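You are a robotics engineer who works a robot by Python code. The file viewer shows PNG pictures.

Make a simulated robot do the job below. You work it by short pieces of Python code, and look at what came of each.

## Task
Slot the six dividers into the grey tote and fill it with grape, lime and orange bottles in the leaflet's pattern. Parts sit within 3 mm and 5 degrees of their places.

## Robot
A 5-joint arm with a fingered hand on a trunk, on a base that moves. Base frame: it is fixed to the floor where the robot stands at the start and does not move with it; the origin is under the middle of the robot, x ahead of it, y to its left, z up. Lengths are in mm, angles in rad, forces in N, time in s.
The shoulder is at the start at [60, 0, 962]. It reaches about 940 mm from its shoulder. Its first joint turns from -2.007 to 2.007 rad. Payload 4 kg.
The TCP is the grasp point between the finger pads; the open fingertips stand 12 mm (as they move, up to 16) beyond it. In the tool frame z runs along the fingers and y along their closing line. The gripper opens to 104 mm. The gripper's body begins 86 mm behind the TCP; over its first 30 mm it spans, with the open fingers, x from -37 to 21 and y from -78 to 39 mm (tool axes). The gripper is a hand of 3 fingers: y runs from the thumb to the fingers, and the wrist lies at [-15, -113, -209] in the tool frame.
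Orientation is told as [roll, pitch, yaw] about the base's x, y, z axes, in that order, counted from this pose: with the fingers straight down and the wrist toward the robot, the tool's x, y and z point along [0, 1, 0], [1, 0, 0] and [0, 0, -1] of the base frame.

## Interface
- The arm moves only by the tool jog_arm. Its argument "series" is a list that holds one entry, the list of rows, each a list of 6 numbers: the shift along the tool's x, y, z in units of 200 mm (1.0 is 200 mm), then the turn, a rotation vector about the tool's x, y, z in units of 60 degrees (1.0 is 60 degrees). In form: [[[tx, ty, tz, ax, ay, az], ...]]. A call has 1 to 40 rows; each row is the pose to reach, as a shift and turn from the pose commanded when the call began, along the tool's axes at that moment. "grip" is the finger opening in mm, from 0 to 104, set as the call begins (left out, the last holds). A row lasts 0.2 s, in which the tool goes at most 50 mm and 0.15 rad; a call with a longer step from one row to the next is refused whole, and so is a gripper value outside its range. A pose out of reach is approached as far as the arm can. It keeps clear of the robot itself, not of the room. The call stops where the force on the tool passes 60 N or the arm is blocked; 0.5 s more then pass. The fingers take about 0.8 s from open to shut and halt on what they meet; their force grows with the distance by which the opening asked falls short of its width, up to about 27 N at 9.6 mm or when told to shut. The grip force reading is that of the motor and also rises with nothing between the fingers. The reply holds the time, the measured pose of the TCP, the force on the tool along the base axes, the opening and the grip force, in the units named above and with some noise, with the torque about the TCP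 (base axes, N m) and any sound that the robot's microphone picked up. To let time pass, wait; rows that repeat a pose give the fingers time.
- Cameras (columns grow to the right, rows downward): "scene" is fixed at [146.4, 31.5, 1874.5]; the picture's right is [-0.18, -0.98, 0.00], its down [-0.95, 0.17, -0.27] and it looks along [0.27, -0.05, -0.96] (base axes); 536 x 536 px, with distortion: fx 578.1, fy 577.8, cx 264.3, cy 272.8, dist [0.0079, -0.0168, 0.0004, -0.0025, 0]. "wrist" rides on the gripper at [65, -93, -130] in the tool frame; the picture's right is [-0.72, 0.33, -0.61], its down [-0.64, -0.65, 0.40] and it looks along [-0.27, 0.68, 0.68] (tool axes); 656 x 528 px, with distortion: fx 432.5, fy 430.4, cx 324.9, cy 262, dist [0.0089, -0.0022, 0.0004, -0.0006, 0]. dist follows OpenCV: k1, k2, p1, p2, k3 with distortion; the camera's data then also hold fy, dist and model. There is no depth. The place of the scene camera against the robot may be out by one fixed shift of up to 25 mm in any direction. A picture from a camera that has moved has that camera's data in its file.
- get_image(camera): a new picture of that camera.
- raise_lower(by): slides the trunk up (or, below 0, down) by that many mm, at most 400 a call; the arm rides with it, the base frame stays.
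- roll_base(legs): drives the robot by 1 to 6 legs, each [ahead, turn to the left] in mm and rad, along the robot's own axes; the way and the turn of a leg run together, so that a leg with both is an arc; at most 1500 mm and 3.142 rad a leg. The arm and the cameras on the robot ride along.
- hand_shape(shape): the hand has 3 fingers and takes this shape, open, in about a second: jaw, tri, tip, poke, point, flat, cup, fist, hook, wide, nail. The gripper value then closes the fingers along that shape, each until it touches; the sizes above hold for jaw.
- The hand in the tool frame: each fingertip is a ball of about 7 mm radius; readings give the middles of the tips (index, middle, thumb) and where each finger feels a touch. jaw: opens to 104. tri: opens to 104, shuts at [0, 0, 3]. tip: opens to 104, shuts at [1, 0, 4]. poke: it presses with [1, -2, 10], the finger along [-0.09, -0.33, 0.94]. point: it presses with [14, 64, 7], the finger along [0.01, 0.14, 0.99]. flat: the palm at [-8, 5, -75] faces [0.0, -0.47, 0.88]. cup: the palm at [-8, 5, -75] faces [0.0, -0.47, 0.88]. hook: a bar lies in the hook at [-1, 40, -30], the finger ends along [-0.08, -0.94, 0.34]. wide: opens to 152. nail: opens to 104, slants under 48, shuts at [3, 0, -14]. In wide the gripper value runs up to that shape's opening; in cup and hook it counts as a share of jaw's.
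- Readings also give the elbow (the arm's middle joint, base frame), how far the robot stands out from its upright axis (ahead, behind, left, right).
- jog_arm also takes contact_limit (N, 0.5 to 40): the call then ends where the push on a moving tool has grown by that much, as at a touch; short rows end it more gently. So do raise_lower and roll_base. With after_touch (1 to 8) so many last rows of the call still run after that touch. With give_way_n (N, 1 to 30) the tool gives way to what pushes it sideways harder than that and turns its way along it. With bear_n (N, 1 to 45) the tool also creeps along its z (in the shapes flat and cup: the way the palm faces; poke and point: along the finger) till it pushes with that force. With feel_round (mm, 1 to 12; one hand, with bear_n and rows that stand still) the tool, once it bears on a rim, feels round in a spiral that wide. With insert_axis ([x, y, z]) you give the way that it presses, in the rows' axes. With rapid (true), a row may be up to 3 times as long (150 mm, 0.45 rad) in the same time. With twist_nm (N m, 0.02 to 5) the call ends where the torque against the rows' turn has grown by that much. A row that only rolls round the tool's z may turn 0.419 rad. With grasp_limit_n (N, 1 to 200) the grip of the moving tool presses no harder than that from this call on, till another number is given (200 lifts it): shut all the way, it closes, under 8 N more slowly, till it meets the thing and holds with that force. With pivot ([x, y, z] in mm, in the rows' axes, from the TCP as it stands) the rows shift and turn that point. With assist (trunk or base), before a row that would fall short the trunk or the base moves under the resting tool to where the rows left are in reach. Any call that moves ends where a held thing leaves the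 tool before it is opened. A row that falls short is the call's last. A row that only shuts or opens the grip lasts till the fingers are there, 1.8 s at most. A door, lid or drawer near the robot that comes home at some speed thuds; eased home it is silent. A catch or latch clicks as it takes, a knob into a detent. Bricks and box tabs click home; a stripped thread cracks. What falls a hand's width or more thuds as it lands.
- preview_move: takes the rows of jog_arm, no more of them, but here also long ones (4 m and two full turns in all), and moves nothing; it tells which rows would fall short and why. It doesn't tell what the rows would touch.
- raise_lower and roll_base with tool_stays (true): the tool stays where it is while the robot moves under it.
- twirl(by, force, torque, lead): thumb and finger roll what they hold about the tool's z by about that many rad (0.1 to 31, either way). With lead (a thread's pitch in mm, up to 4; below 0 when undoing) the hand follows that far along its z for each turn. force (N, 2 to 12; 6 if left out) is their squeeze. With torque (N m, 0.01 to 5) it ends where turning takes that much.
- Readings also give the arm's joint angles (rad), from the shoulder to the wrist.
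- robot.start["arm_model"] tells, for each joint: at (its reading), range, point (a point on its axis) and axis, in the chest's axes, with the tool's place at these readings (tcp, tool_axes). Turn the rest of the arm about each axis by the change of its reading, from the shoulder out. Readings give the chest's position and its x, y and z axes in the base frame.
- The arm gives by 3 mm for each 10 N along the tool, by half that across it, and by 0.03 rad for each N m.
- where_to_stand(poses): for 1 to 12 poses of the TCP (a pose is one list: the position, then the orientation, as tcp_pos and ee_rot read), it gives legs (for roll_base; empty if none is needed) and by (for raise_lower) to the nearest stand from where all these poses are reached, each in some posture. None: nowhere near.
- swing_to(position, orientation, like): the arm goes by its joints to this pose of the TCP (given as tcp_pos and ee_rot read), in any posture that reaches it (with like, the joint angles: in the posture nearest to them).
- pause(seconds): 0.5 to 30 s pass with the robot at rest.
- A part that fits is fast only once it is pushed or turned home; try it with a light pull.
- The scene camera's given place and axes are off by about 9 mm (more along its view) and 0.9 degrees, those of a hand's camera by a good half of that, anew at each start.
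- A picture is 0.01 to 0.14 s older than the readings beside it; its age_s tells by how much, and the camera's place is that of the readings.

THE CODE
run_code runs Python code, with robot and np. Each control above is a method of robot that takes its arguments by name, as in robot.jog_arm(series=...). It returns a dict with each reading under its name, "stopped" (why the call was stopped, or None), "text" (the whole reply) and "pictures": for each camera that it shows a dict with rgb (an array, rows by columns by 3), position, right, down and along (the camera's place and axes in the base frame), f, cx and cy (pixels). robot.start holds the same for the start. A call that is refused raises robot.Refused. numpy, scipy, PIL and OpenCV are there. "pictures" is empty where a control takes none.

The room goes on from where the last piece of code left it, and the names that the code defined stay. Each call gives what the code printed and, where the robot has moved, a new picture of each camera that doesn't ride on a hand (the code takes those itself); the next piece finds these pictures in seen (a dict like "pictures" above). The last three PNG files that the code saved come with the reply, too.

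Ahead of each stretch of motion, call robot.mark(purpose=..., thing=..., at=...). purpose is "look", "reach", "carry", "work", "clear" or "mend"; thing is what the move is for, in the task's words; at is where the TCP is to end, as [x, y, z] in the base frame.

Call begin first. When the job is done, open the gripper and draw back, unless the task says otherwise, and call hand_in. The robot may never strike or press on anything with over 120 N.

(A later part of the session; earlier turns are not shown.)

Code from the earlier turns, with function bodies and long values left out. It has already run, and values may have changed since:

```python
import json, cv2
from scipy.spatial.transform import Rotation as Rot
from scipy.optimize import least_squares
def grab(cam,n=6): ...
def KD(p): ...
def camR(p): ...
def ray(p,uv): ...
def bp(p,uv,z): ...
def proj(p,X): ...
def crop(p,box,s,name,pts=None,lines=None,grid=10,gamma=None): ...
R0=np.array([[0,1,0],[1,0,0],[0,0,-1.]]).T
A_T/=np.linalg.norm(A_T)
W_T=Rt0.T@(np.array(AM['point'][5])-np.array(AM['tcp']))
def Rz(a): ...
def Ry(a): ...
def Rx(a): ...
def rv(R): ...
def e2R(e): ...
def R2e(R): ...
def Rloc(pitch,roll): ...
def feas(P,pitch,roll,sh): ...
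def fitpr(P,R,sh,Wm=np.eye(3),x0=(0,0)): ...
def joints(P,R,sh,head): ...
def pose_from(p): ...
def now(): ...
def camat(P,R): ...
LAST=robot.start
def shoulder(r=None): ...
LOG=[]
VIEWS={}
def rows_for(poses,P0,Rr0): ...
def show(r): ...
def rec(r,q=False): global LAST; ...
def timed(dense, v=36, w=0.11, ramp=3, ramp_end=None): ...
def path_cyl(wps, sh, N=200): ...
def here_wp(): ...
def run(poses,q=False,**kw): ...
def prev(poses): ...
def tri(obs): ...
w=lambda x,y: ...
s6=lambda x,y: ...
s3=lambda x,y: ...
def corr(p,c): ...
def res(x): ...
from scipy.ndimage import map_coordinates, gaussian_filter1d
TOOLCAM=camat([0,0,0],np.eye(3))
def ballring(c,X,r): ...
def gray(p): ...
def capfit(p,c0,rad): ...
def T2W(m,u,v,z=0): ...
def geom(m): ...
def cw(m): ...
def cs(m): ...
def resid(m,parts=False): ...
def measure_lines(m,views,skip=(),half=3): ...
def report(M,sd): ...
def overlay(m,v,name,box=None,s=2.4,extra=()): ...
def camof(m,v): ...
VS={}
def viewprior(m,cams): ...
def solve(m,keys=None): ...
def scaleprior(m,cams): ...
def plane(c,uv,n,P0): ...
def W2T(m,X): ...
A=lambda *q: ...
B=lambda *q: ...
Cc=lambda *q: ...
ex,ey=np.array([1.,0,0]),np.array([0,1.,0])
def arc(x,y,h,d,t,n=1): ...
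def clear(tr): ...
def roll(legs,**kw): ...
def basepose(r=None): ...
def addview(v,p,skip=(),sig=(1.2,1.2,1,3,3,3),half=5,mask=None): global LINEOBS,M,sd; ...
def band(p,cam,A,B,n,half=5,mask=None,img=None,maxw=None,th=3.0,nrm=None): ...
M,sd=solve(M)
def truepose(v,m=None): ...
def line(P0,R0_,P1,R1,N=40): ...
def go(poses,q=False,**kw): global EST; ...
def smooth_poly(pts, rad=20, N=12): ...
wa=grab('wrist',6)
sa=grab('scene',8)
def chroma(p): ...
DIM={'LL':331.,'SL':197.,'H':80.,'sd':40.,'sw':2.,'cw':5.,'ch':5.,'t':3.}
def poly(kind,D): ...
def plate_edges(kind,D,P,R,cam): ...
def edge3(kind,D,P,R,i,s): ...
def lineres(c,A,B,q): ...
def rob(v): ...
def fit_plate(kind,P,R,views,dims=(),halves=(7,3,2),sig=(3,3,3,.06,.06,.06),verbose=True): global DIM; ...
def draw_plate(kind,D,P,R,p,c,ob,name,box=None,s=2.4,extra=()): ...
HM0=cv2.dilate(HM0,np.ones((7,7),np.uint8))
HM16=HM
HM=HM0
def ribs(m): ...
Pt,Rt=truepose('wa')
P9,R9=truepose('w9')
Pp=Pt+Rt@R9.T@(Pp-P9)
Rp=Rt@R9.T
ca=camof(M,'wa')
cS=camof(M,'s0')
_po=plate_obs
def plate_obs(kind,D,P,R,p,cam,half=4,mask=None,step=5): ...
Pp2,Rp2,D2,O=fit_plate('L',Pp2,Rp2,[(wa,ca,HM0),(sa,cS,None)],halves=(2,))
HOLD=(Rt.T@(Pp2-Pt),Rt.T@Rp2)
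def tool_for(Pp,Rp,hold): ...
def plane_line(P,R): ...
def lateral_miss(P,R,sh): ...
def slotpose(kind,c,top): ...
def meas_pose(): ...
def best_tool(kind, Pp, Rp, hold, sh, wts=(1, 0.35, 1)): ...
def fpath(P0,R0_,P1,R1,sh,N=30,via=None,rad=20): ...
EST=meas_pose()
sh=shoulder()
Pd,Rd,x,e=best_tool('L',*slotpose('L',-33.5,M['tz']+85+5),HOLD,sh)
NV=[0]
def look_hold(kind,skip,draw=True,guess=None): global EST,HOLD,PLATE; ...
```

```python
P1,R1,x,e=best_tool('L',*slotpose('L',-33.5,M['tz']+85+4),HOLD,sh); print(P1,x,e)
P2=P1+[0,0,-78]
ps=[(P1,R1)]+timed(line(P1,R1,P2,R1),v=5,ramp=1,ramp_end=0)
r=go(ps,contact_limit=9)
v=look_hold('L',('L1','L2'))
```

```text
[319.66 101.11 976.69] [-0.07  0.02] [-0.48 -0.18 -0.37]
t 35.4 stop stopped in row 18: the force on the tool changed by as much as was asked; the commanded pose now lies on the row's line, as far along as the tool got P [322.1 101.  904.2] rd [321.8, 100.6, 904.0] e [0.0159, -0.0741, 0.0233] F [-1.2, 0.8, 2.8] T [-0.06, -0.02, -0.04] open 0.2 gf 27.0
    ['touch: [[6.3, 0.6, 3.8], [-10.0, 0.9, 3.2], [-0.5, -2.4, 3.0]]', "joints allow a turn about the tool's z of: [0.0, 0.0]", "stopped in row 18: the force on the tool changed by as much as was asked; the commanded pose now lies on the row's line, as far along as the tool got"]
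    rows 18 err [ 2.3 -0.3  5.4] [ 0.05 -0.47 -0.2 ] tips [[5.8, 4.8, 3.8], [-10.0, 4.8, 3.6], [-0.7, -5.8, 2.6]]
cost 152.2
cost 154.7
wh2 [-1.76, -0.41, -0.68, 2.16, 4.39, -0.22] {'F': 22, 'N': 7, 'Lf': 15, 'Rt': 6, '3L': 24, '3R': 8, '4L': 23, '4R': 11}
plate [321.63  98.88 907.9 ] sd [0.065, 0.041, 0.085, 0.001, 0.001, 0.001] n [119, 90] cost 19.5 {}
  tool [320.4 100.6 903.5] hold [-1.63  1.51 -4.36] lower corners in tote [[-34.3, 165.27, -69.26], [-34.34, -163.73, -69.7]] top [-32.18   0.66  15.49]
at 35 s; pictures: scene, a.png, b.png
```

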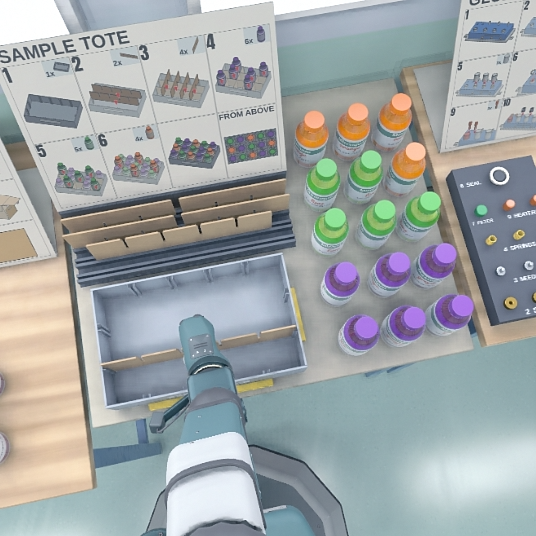

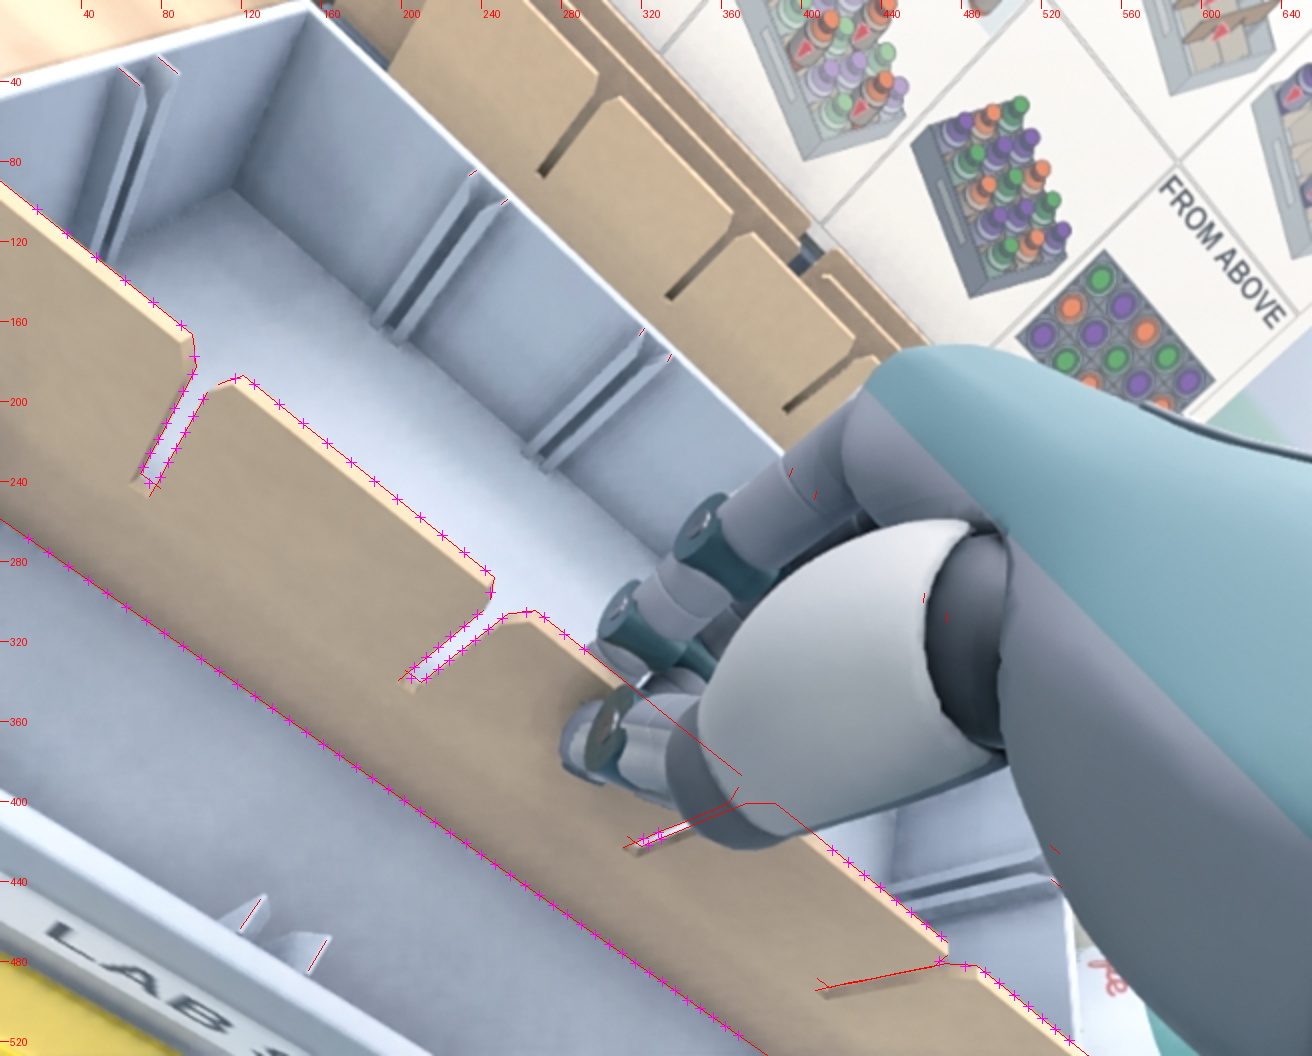

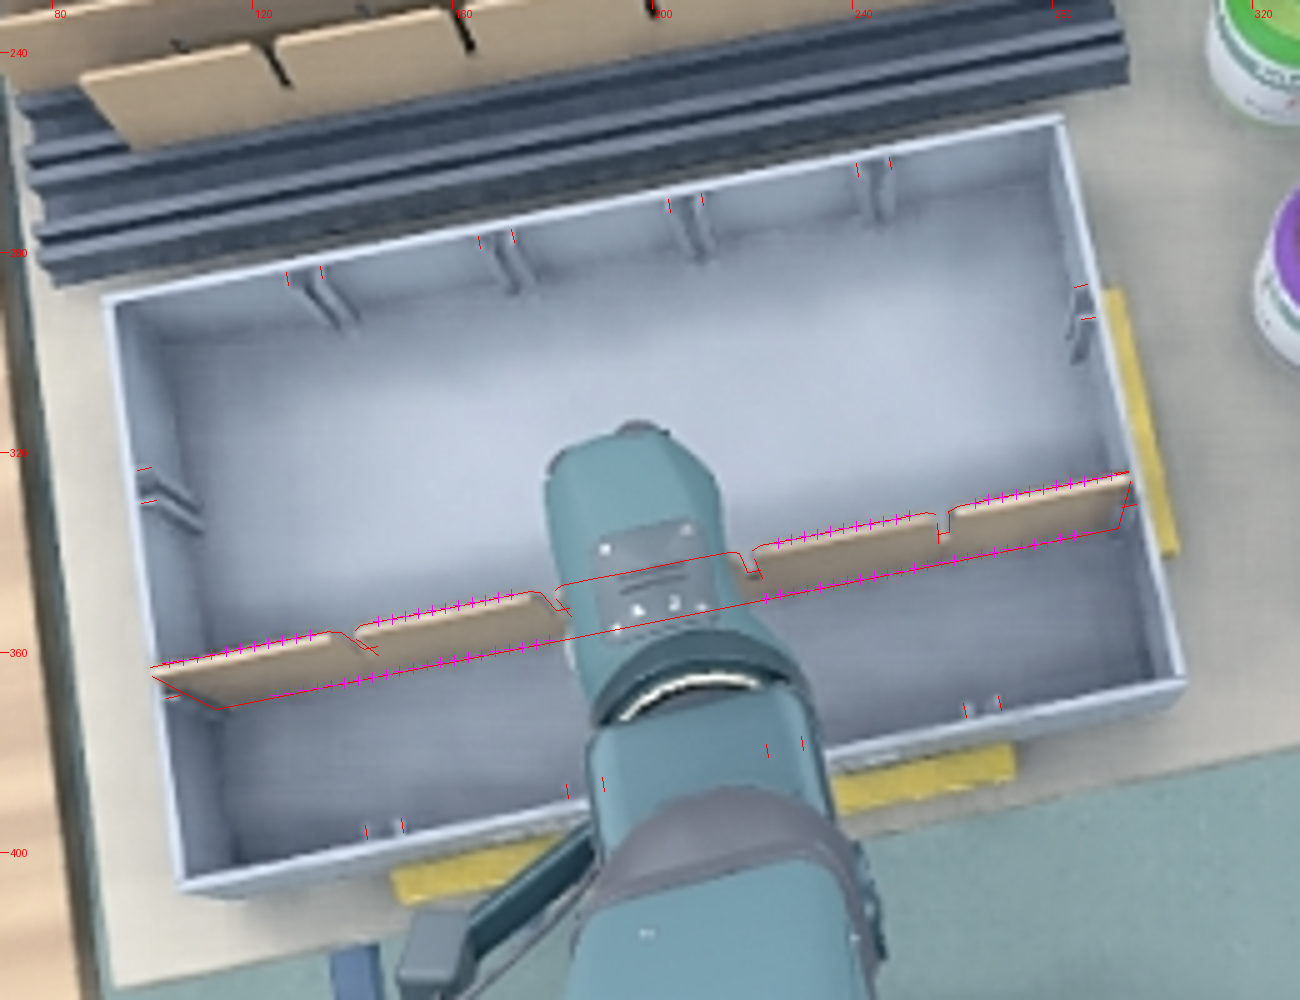

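```python
M,sd=solve(M); print({k:round(float(M[k]),4) for k in list(M)[:29]},cw(M).round(4).tolist())
for v in VS: print(v,[round(float(M[v+'_%d'%i]),2) for i in range(6)])
c=camof(M,'wh2')
crop(VIEWS['wh2'],(90,70,290,250),7,'a.png',grid=10,gamma=1,lines=[proj(c,np.linspace(T2W(M,99.5,166.5,z),T2W(M,99.5,110,z),5)) for z in(-67,-70,-73)])
```

```text
cost 146.4
{'tx': 353.685, 'ty': 98.7621, 'tyaw': 0.0008, 'tz': 894.0961, 'tL': 335.8415, 'tW': 201.9372, 'pz': 908.256, 'LL': 328.3488, 'SL': 194.7009, 'cz': 954.8543, 'cr': 17.6671, 'L1x': 496.7115, 'L1y': 99.1923, 'L1a': 0.0007, 'L2x': 526.7002, 'L2y': 99.2537, 'L2a': 0.0005, '3Lx': 556.6903, '3Ly': 203.576, '3La': 0.0008, '3Rx': 556.8032, '3Ry': -5.1727, '3Ra': 0.0007, '4Lx': 586.7397, '4Ly': 203.821, '4La': 0.001, '4Rx': 586.863, '4Ry': -5.3825, '4Ra': 0.0006} [4.6199, -4.2248, -6.7552, -0.0002, 0.0031, 0.0096]
w2 [0.14, 0.22, -0.65, 0.72, -1.26, -0.96]
w3 [1.5, -0.1, 0.42, -0.08, -1.61, 0.9]
w4 [-0.58, -0.36, 0.54, -0.22, -1.95, 0.05]
w6 [-1.38, -0.15, 0.6, -0.92, -0.5, -0.29]
w7 [0.83, 0.43, 1.01, 0.24, -1.04, 0.05]
w8 [-1.04, -0.0, 0.12, 0.8, -0.61, -1.23]
w9 [0.87, 0.0, 0.04, -0.3, 0.56, 0.53]
wa [0.64, 0.55, -0.5, 0.64, 1.03, -0.61]
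wh1 [-0.54, -0.26, -1.33, -0.38, 2.16, 0.22]
wh2 [-0.99, -0.19, -0.22, 0.92, 1.68, -0.51]
at 35 s; pictures: a.png
```

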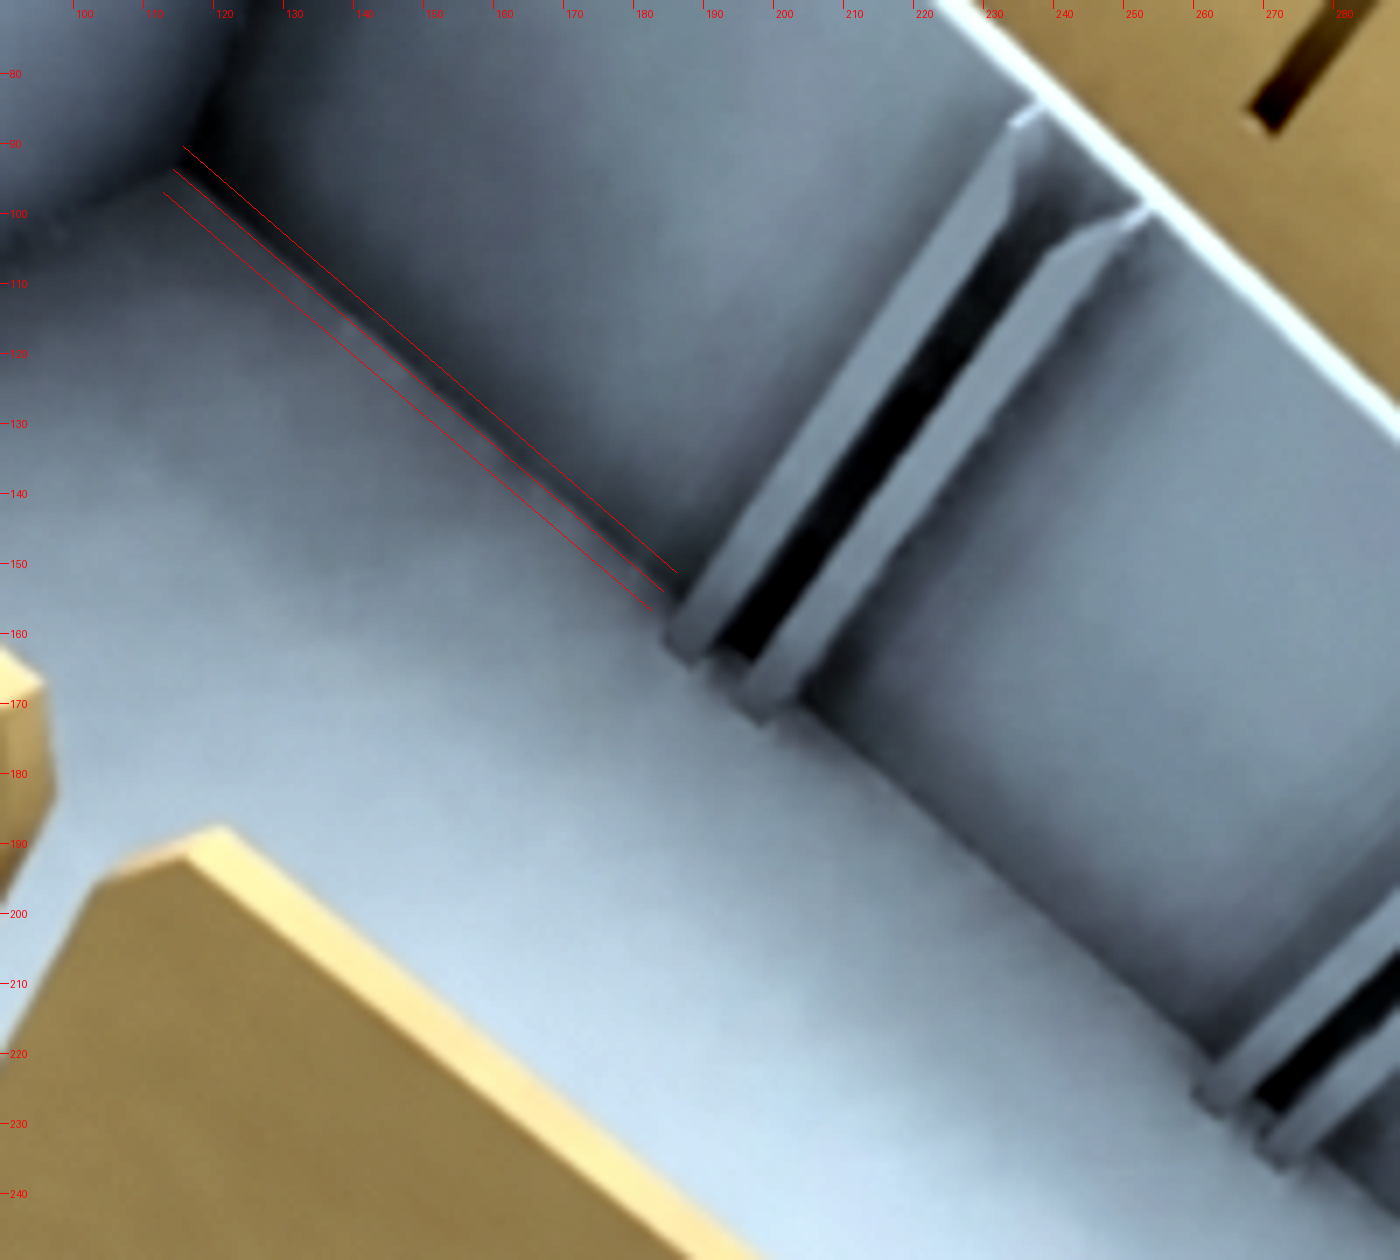

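```python
TC=corr(TOOLCAM,cw(M)); C={v:camof(M,v) for v in VIEWS}
print('idx DIP side',plane(TC,[(315,285.5)],ex,[13.5,0,0]).round(1),'mid DIP side',plane(TC,[(346,303),(337,315),(355,294)],ex,[-3,0,0]).round(1).tolist())
crop(VIEWS['w5'],(280,220,440,370),9,'a.png',grid=10,gamma=1)
# leaflet points
G1=tri([(C['w3'],w(879,103)),(C['wa'],w(1240,293))]); print('grid',G1)
print('grid2',tri([(C['w7'],w(1187,168)),(C['wa'],w(1087,110)),(C['w6'],w(902,340))]))
print('grid bottom',tri([(C['w7'],(335.5,227)),(C['w3'],(187.7,86.7)),(C['w6'],w(693,553)),(C['wa'],w(853,358))]))
print('grid bottom2',tri([(C['w7'],w(515,277)),(C['w6'],w(518,398)),(C['wa'],w(675,183))]))
def hline(obs):
    A=[];b=[]
    for v,uv in obs:
        c=C[v]; d=ray(c,uv)[0]; n=np.array([d[2],-d[0]]); n/=np.linalg.norm(n); A.append(n); b.append(n@c['position'][[0,2]])
    x=np.linalg.lstsq(np.array(A),np.array(b),rcond=None)[0]; return x.round(1),(np.array(A)@x-b).round(2)
a7=lambda x,y:np.array([x,y])/12-.5+[270,200]; b3=lambda x,y:np.array([x,y])/12-.5+[130,70]
print('white lower edge',hline([('w7',a7(600,315)),('w7',a7(250,0)),('w3',b3(800,365)),('w3',b3(290,0)),('s0',np.array([1000,118])/11-.5+[170,165])]))
print('bar front edge',hline([('w7',a7(700,585)),('w3',b3(800,425)),('s0',np.array([1000,145])/11-.5+[170,165])]))
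print('rack rail top',hline([('w3',b3(430,700)),('s0',np.array([95,515])/11-.5+[170,165])]))
```

```text
idx DIP side [[13.5 24.6 -6.9]] mid DIP side [[-3.0, 27.6, -7.9], [-3.0, 22.0, -4.2], [-3.0, 30.8, -12.6]]
grid (array([ 679.22,   -1.72, 1013.56]), [0.5, 0.5])
grid2 (array([ 675.83,   98.86, 1015.11]), [0.6, 0.4, 0.2])
grid bottom (array([611.5 ,  99.14, 902.34]), [0.8, 0.1, 0.6, 0.3])
grid bottom2 (array([613.49, 199.01, 900.78]), [0.5, 0.5, 0.2])
white lower edge (array([608.8, 895.6]), array([-0.08, -0.14,  0.72,  0.16, -0.66]))
bar front edge (array([609.1, 885.7]), array([-0.44,  1.66, -1.24]))
rack rail top (array([566.5, 897.8]), array([0., 0.]))
at 35 s; pictures: a.png
```

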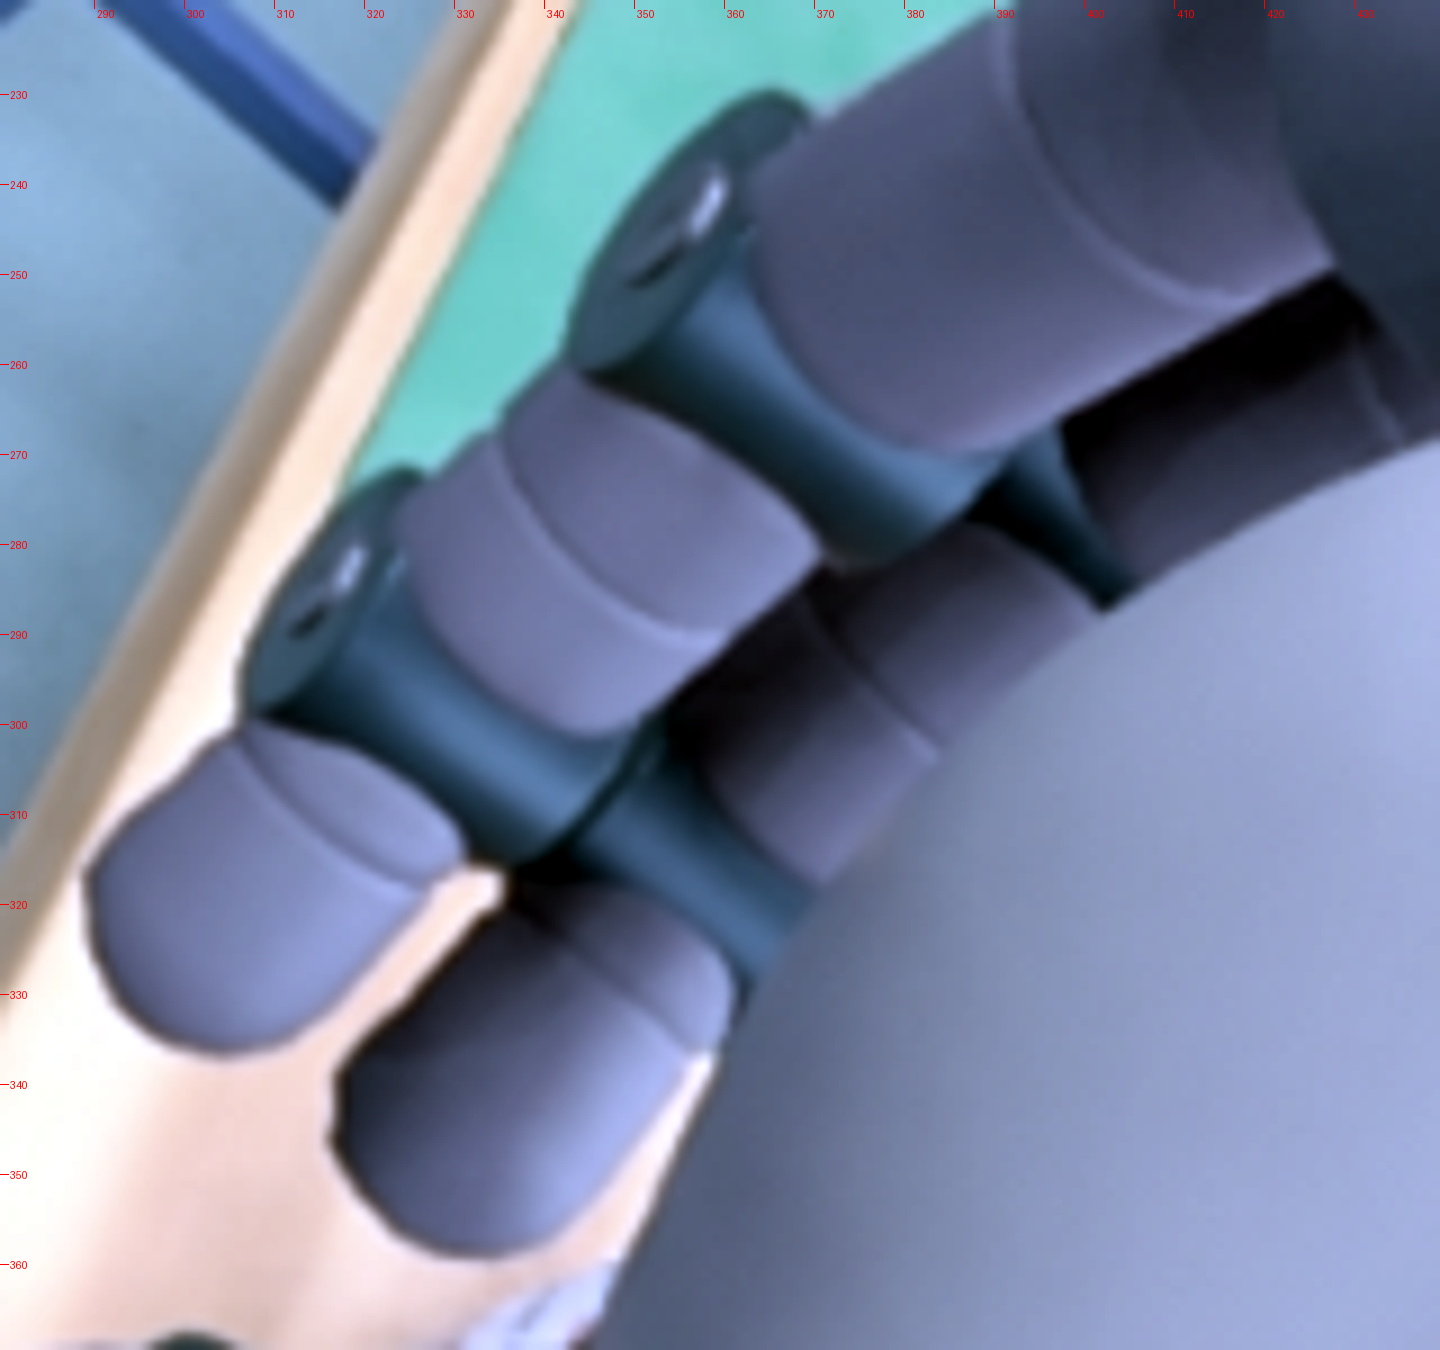

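```python
def fing(op):
    k=(op-9)/2
    ch=[[((5.8,12+k,4.2),7.3),((6,21.6+.85*k,-6.5),9),((6.5,32+.7*k,-29),10),((7,28,-62),12)],
        [((-11,12+k,4),7.3),((-11.5,24.7+.85*k,-7),9.4),((-12,38+.7*k,-30),10),((-12,30,-66),12)],
        [((0,-13-k,3),8.3),((0,-24.5-.8*k,-18),10),((-3,-35-.6*k,-45),14),((-5,-45,-85),20)]]
    P=[];Rr=[]
    for c in ch:
        for (a,ra),(b,rb) in zip(c,c[1:]):
            for t in np.linspace(0,1,6): P.append(np.array(a)*(1-t)+np.array(b)*t); Rr.append(ra*(1-t)+rb*t)
    return np.array(P),np.array(Rr)
TIPC=np.array([[6,7,4],[-11,7,4],[0,-8,3.]])
def d_box(x,z,x0,z0): 
    dx=x0-x; dz=z-z0
    return np.where((dx<0)&(dz<0),np.maximum(dx,dz),np.hypot(np.maximum(dx,0),np.maximum(dz,0)))
def clr(th,be,dmin=4.5,op=9,off=0,ga=0):
    R=Rz(np.radians(ga))@Ry(np.radians(be))@Rx(np.radians(th))@R0
    tz=(TIPC@R.T)[:,2]; dep=dmin+tz.max()
    P,r=fing(op); X=P@R.T+[off,0,-dep]
    nb=(d_box(X[:,0],X[:,2],28.5,0)-r).min()
    lf=np.minimum(np.where(X[:,2]>-20,(22-X[:,0])*.866+(X[:,2]+12.5)*.5,99),d_box(X[:,0],X[:,2],19,-15))-r
    tp=P[[0,18,36]]@R.T; gap=np.minimum((tp[:2,0]+off).min()-7.3-1.5,-(tp[2,0]+off)-8.3-1.5)
    a=R@A_T
    return dict(dep=round(dep,1),nb=round(nb,1),leaf=round(lf.min(),1),gap=round(gap,1),tipdepth=(dep-tz).round(1).tolist(),az=round(np.degrees(np.arctan2(a[1],a[0])),1))
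for th in(0,36,-30):
    for be in(0,-4,-10,-15,-20,-25,-30): print(th,be,{k:(float(v) if np.isscalar(v) else v) for k,v in clr(th,be).items()})
```

```text
0 0 {'dep': 1.5, 'nb': -2.7, 'leaf': -3.4, 'gap': 3.2, 'tipdepth': [5.5, 5.5, 4.5], 'az': 0.0}
0 -4 {'dep': 1.0, 'nb': -0.6, 'leaf': -1.2, 'gap': 3.0, 'tipdepth': [4.5, 4.5, 4.5], 'az': 0.0}
0 -10 {'dep': 1.8, 'nb': 1.2, 'leaf': 0.6, 'gap': 2.5, 'tipdepth': [4.5, 4.5, 6.1], 'az': 0.0}
0 -15 {'dep': 2.4, 'nb': 2.5, 'leaf': 2.2, 'gap': 2.0, 'tipdepth': [4.5, 4.5, 7.4], 'az': 0.0}
0 -20 {'dep': 3.1, 'nb': 3.9, 'leaf': 3.8, 'gap': 1.4, 'tipdepth': [4.5, 4.5, 8.7], 'az': 0.0}
0 -25 {'dep': 3.8, 'nb': 5.1, 'leaf': 5.6, 'gap': 0.7, 'tipdepth': [4.5, 4.5, 9.9], 'az': 0.0}
0 -30 {'dep': 4.5, 'nb': 6.3, 'leaf': 6.1, 'gap': -0.0, 'tipdepth': [4.5, 4.5, 11.1], 'az': 0.0}
36 0 {'dep': 4.8, 'nb': -8.4, 'leaf': -11.4, 'gap': 3.2, 'tipdepth': [4.5, 14.5, 7.2], 'az': 38.0}
36 -4 {'dep': 5.3, 'nb': -8.1, 'leaf': -9.2, 'gap': 3.0, 'tipdepth': [4.5, 14.5, 8.3], 'az': 36.0}
36 -10 {'dep': 6.0, 'nb': -7.1, 'leaf': -6.7, 'gap': 2.6, 'tipdepth': [4.5, 14.3, 9.8], 'az': 33.7}
36 -15 {'dep': 6.6, 'nb': -5.5, 'leaf': -5.6, 'gap': 2.1, 'tipdepth': [4.5, 14.2, 11.0], 'az': 32.1}
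36 -20 {'dep': 7.2, 'nb': -4.5, 'leaf': -4.4, 'gap': 1.6, 'tipdepth': [4.5, 13.9, 12.2], 'az': 30.8}
36 -25 {'dep': 7.7, 'nb': -3.5, 'leaf': -3.0, 'gap': 1.0, 'tipdepth': [4.5, 13.6, 13.3], 'az': 29.8}
36 -30 {'dep': 8.3, 'nb': -2.1, 'leaf': -1.6, 'gap': 0.2, 'tipdepth': [4.5, 13.2, 14.4], 'az': 29.1}
-30 0 {'dep': 6.5, 'nb': -4.7, 'leaf': -4.9, 'gap': 3.2, 'tipdepth': [13.0, 4.5, 9.1], 'az': -33.6}
-30 -4 {'dep': 7.0, 'nb': -3.8, 'leaf': -3.6, 'gap': 3.0, 'tipdepth': [13.0, 4.5, 10.2], 'az': -31.6}
-30 -10 {'dep': 7.7, 'nb': -2.3, 'leaf': -2.4, 'gap': 2.6, 'tipdepth': [12.9, 4.5, 11.7], 'az': -29.3}
-30 -15 {'dep': 8.3, 'nb': -0.8, 'leaf': -1.3, 'gap': 2.1, 'tipdepth': [12.7, 4.5, 12.9], 'az': -27.7}
-30 -20 {'dep': 8.8, 'nb': 0.2, 'leaf': -0.4, 'gap': 1.5, 'tipdepth': [12.5, 4.5, 14.0], 'az': -26.5}
-30 -25 {'dep': 9.3, 'nb': 1.3, 'leaf': -0.1, 'gap': 0.9, 'tipdepth': [12.2, 4.5, 15.0], 'az': -25.5}
-30 -30 {'dep': 9.8, 'nb': 2.6, 'leaf': 0.4, 'gap': 0.2, 'tipdepth': [11.9, 4.5, 16.0], 'az': -24.7}
at 35 s; pictures: none, as the robot has not moved
```

```python
EST=truepose('wh2'); sh=shoulder()
robot.mark(purpose='clear',thing='long divider',at=[325,100,935])
P0,R0_=EST
go([EST]+timed(line(P0,R0_,P0+[0,0,14],R0_),v=14,ramp=0),grip=9,q=True) if 0 else None
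PH=np.array([M['L2x']-1,99.5,M['pz']+22]); RH=feas(PH,np.radians(-10),0,sh)[0]
robot.mark(purpose='reach',thing='second long divider',at=[526,99,905])
ps=[EST]+timed(fpath(P0,R0_,PH,RH,sh,via=[P0+[0,0,48],PH+[-15,0,22]],rad=28),v=34,ramp=2)
go(ps,grip=9)
HM=HM16
wv=grab('wrist',6); addview('wb',wv,skip=('L1','L2'),half=4); EST=truepose('wb'); print(EST[0],np.degrees(R2e(EST[1])))
def rack_plate(n,v):
    # where the top edge of a plate in the rack now is: x and yaw, from this wrist view
    c=camof(M,v); P,L=geom(M); A,B=P[n+'l'],P[n+'r']
    q=band(VIEWS[v],c,A+(B-A)*.03,B+(A-B)*.03,60,half=9,mask=HM16); X=bp(c,q,M['pz'])
    k=np.polyfit(X[:,1]-M[n+'y'],X[:,0],1); e=X[:,0]-np.polyval(k,X[:,1]-M[n+'y']); g=np.abs(e)<max(.3,2.5*np.median(np.abs(e)))
    k=np.polyfit(X[g,1]-M[n+'y'],X[g,0],1); print(n,'x',k[1].round(2),'was',round(M[n+'x'],2),'yaw',np.degrees(-k[0]).round(2),g.sum(),len(g)); return k[1]
xL2=rack_plate('L2','wb')
overlay(M,'wb','a.png',s=2)
```

```text
t 38.7 stop None P [524.9 101.  931. ] rd [524.7, 100.9, 931.9] e [-0.0014, -0.1747, 0.0334] F [-0.2, 0.8, -0.7] T [0.01, -0.02, 0.0] open 8.6 gf 0.0
    ["joints allow a turn about the tool's z of: [0.0, 0.0]"]
    rows 11 err [-0.9  1.4  1.2] [-0.01  0.04  0.1 ] tips [[5.2, 12.0, 4.1], [-11.5, 12.1, 3.2], [-0.4, -12.6, 3.7]]
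cost 147.1
cost 147.1
wb [-0.26, -0.0, -0.45, -0.04, 1.22, 1.16] {'F': 5, '3L': 32, '3R': 20, '4L': 38, '4R': 16}
[524.65 100.96 930.6 ] [-0.08 -9.94  1.98]
L2 x 530.87 was 526.7 yaw 0.03 31 32
at 39 s; pictures: scene, a.png
```

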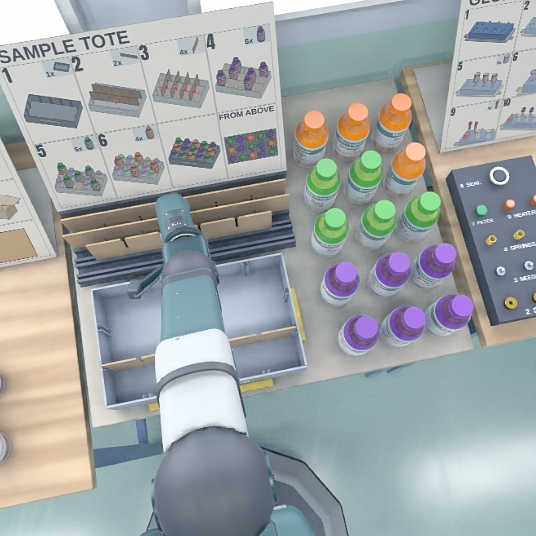

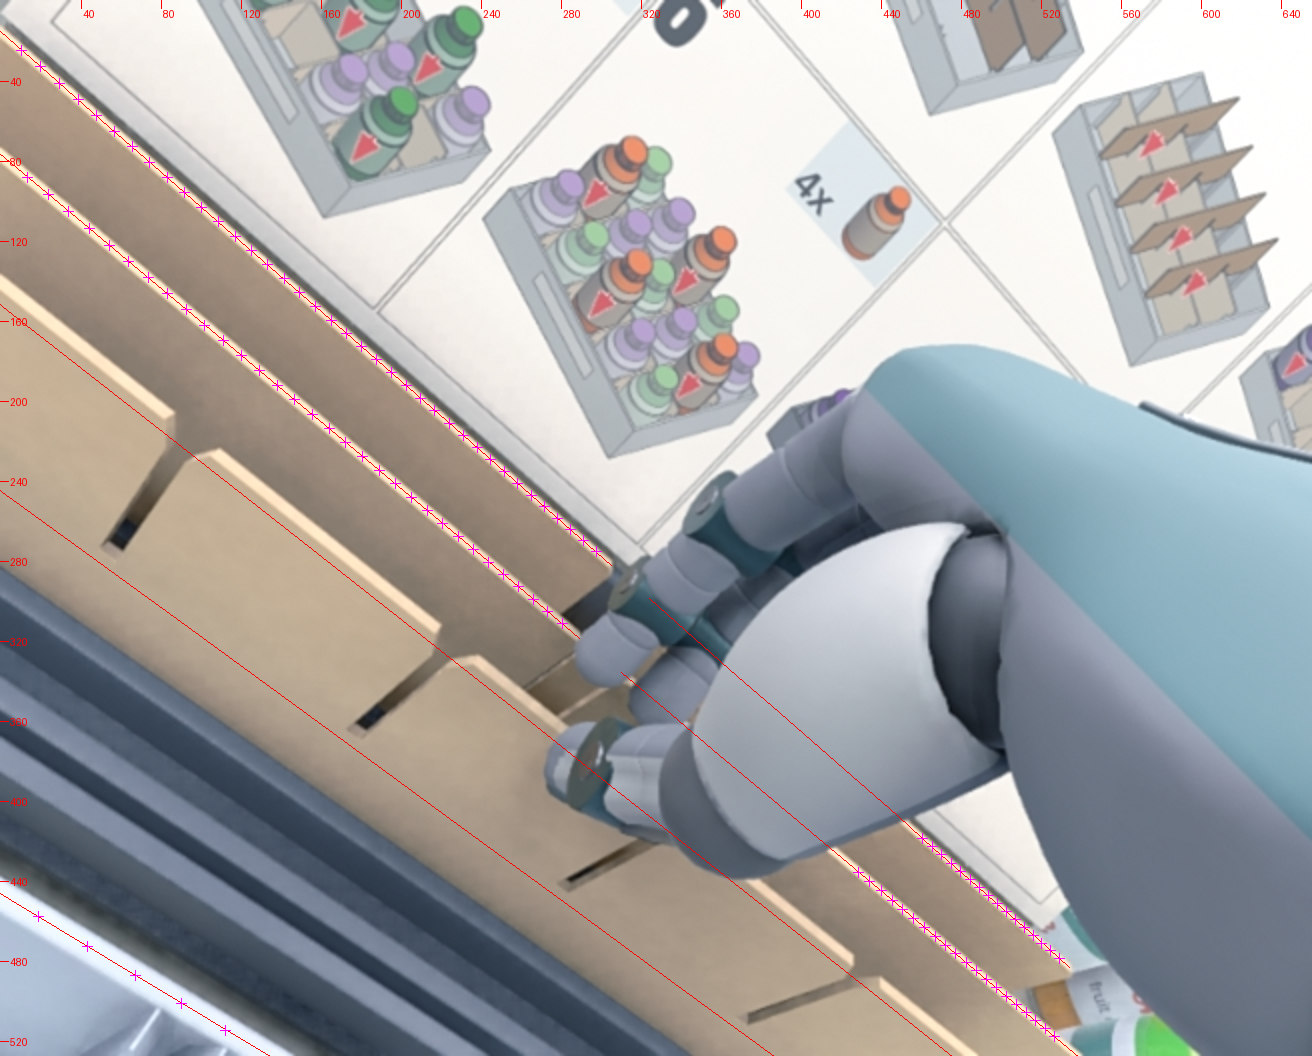

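```python
PG=np.array([M['L2x']-1.5,100,M['pz']-3.2]); RG=feas(PG,np.radians(-10),0,sh)[0]
ps=timed(fpath(*EST,PG,RG,sh,via=[[xL2-1,100,M['pz']+12],[xL2-1,100,M['pz']+2]],rad=3),v=5,ramp=0,ramp_end=1)
go(ps,contact_limit=4)
if not LAST['stopped']:
    go([EST]*1,grip=0,grasp_limit_n=13)
crop(grab('wrist',3),(150,170,480,500),3.5,'a.png',grid=20)
```

```text
t 40.5 stop None P [527.2 101.5 907.7] rd [526.9, 99.7, 907.3] e [-0.0016, -0.1773, 0.0323] F [-0.1, 0.7, 1.9] T [-0.04, -0.05, 0.0] open 8.7 gf 0.1
    ['touch: [-, [-10.5, 27.5, 1.3], -]', "joints allow a turn about the tool's z of: [0.0, 0.0]"]
    rows 7 err [1.9 0.6 2.4] [-0.04 -0.18 -0.04] tips [[5.2, 12.0, 4.1], [-11.5, 12.1, 3.2], [-0.4, -12.6, 3.7]]
t 41.6 stop None P [526.4  99.4 905.6] rd [525.7, 99.0, 904.6] e [-0.0013, -0.1739, 0.0322] F [0.0, 0.8, 0.4] T [-0.02, 0.04, 0.03] open 1.0 gf 12.6
    ['mean force: [0.02, -0.06, 1.94]', 'touch: [[5.8, 1.5, 3.3], [-11.4, 0.9, 2.2], [0.2, -1.5, 3.0]]', "joints allow a turn about the tool's z of: [0.0, 0.0]"]
    rows 1 err [-1.  -1.4 -2.4] [-0.05  0.21  0.02] tips [[5.4, 5.7, 3.3], [-12.8, 5.7, 3.0], [0.2, -7.2, 1.9]]
at 42 s; pictures: scene, a.png
```

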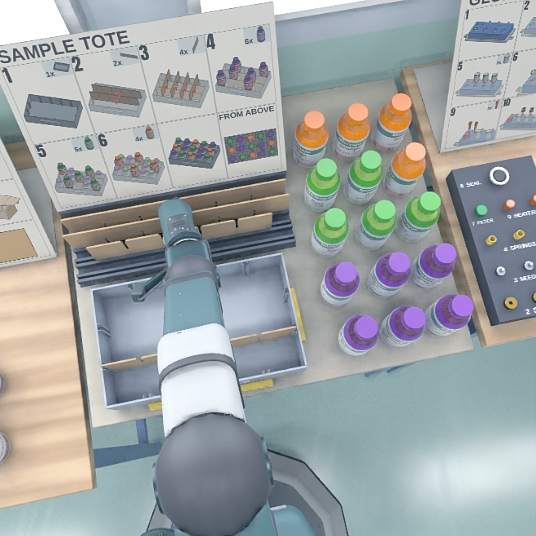

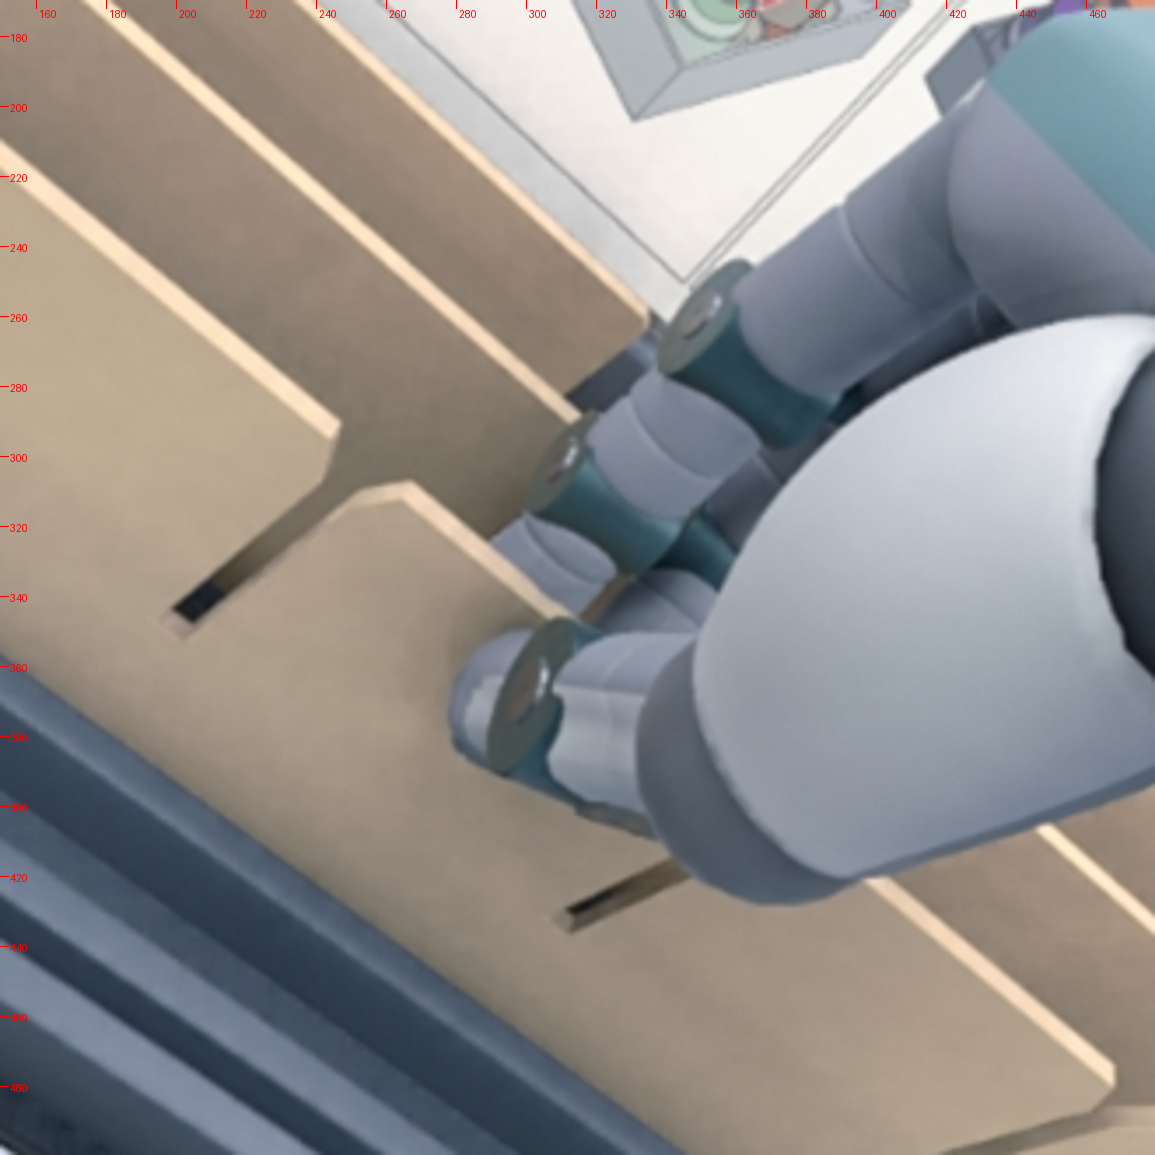

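```python
robot.mark(purpose='carry',thing='second long divider',at=[387,99,905])
HM=HM0
P1=np.array([387.5,100,987]); R1=feas(P1,np.radians(-3.8),np.radians(1),sh)[0]
P0=EST[0]
go(timed(fpath(*EST,P1,R1,sh,via=[P0+[-1,0,25],P0+[-6,0,98]],rad=[10,22]),v=26,ramp=4))
HOLD=(np.array([-1.5,0.5,-4.5]),Rt.T@Rp2)
look_hold('L',('L1','L2'),guess=(8,4,2))
print(np.degrees(rv(PLATE[1])))
```

```text
t 44.7 stop None P [387.8  98.9 985.8] rd [388.0, 98.7, 984.4] e [0.011, -0.0672, 0.0251] F [0.0, 1.0, 0.1] T [-0.02, 0.01, 0.01] open 1.1 gf 12.8
    ['touch: [[5.4, 0.6, 3.4], [-11.4, 1.5, 2.9], [-0.9, -1.8, 3.0]]', "joints allow a turn about the tool's z of: [0.0, 0.0]"]
    rows 13 err [ 0.4 -1.2 -1.9] [ 0.06 -0.11 -0.02] tips [[5.4, 5.7, 3.3], [-10.8, 6.1, 3.4], [0.2, -7.2, 1.9]]
cost 151.8
cost 152.0
wh3 [-0.51, 0.0, -0.43, -0.19, -1.1, 0.55] {'F': 3, '3L': 40, '3R': 3, '4L': 40, '4R': 7}
plate [388.09  96.88 988.59] sd [0.066, 0.041, 0.09, 0.001, 0.001, 0.001] n [117, 93] cost 20.3 {}
  tool [387.3  98.9 985.3] hold [-2.    0.97 -3.21] lower corners in tote [[24.94, 162.98, 10.79], [30.15, -165.97, 8.76]] top [34.4  -1.91 94.49]
[0.31 4.63 0.97]
at 45 s; pictures: scene, a.png, b.png
```

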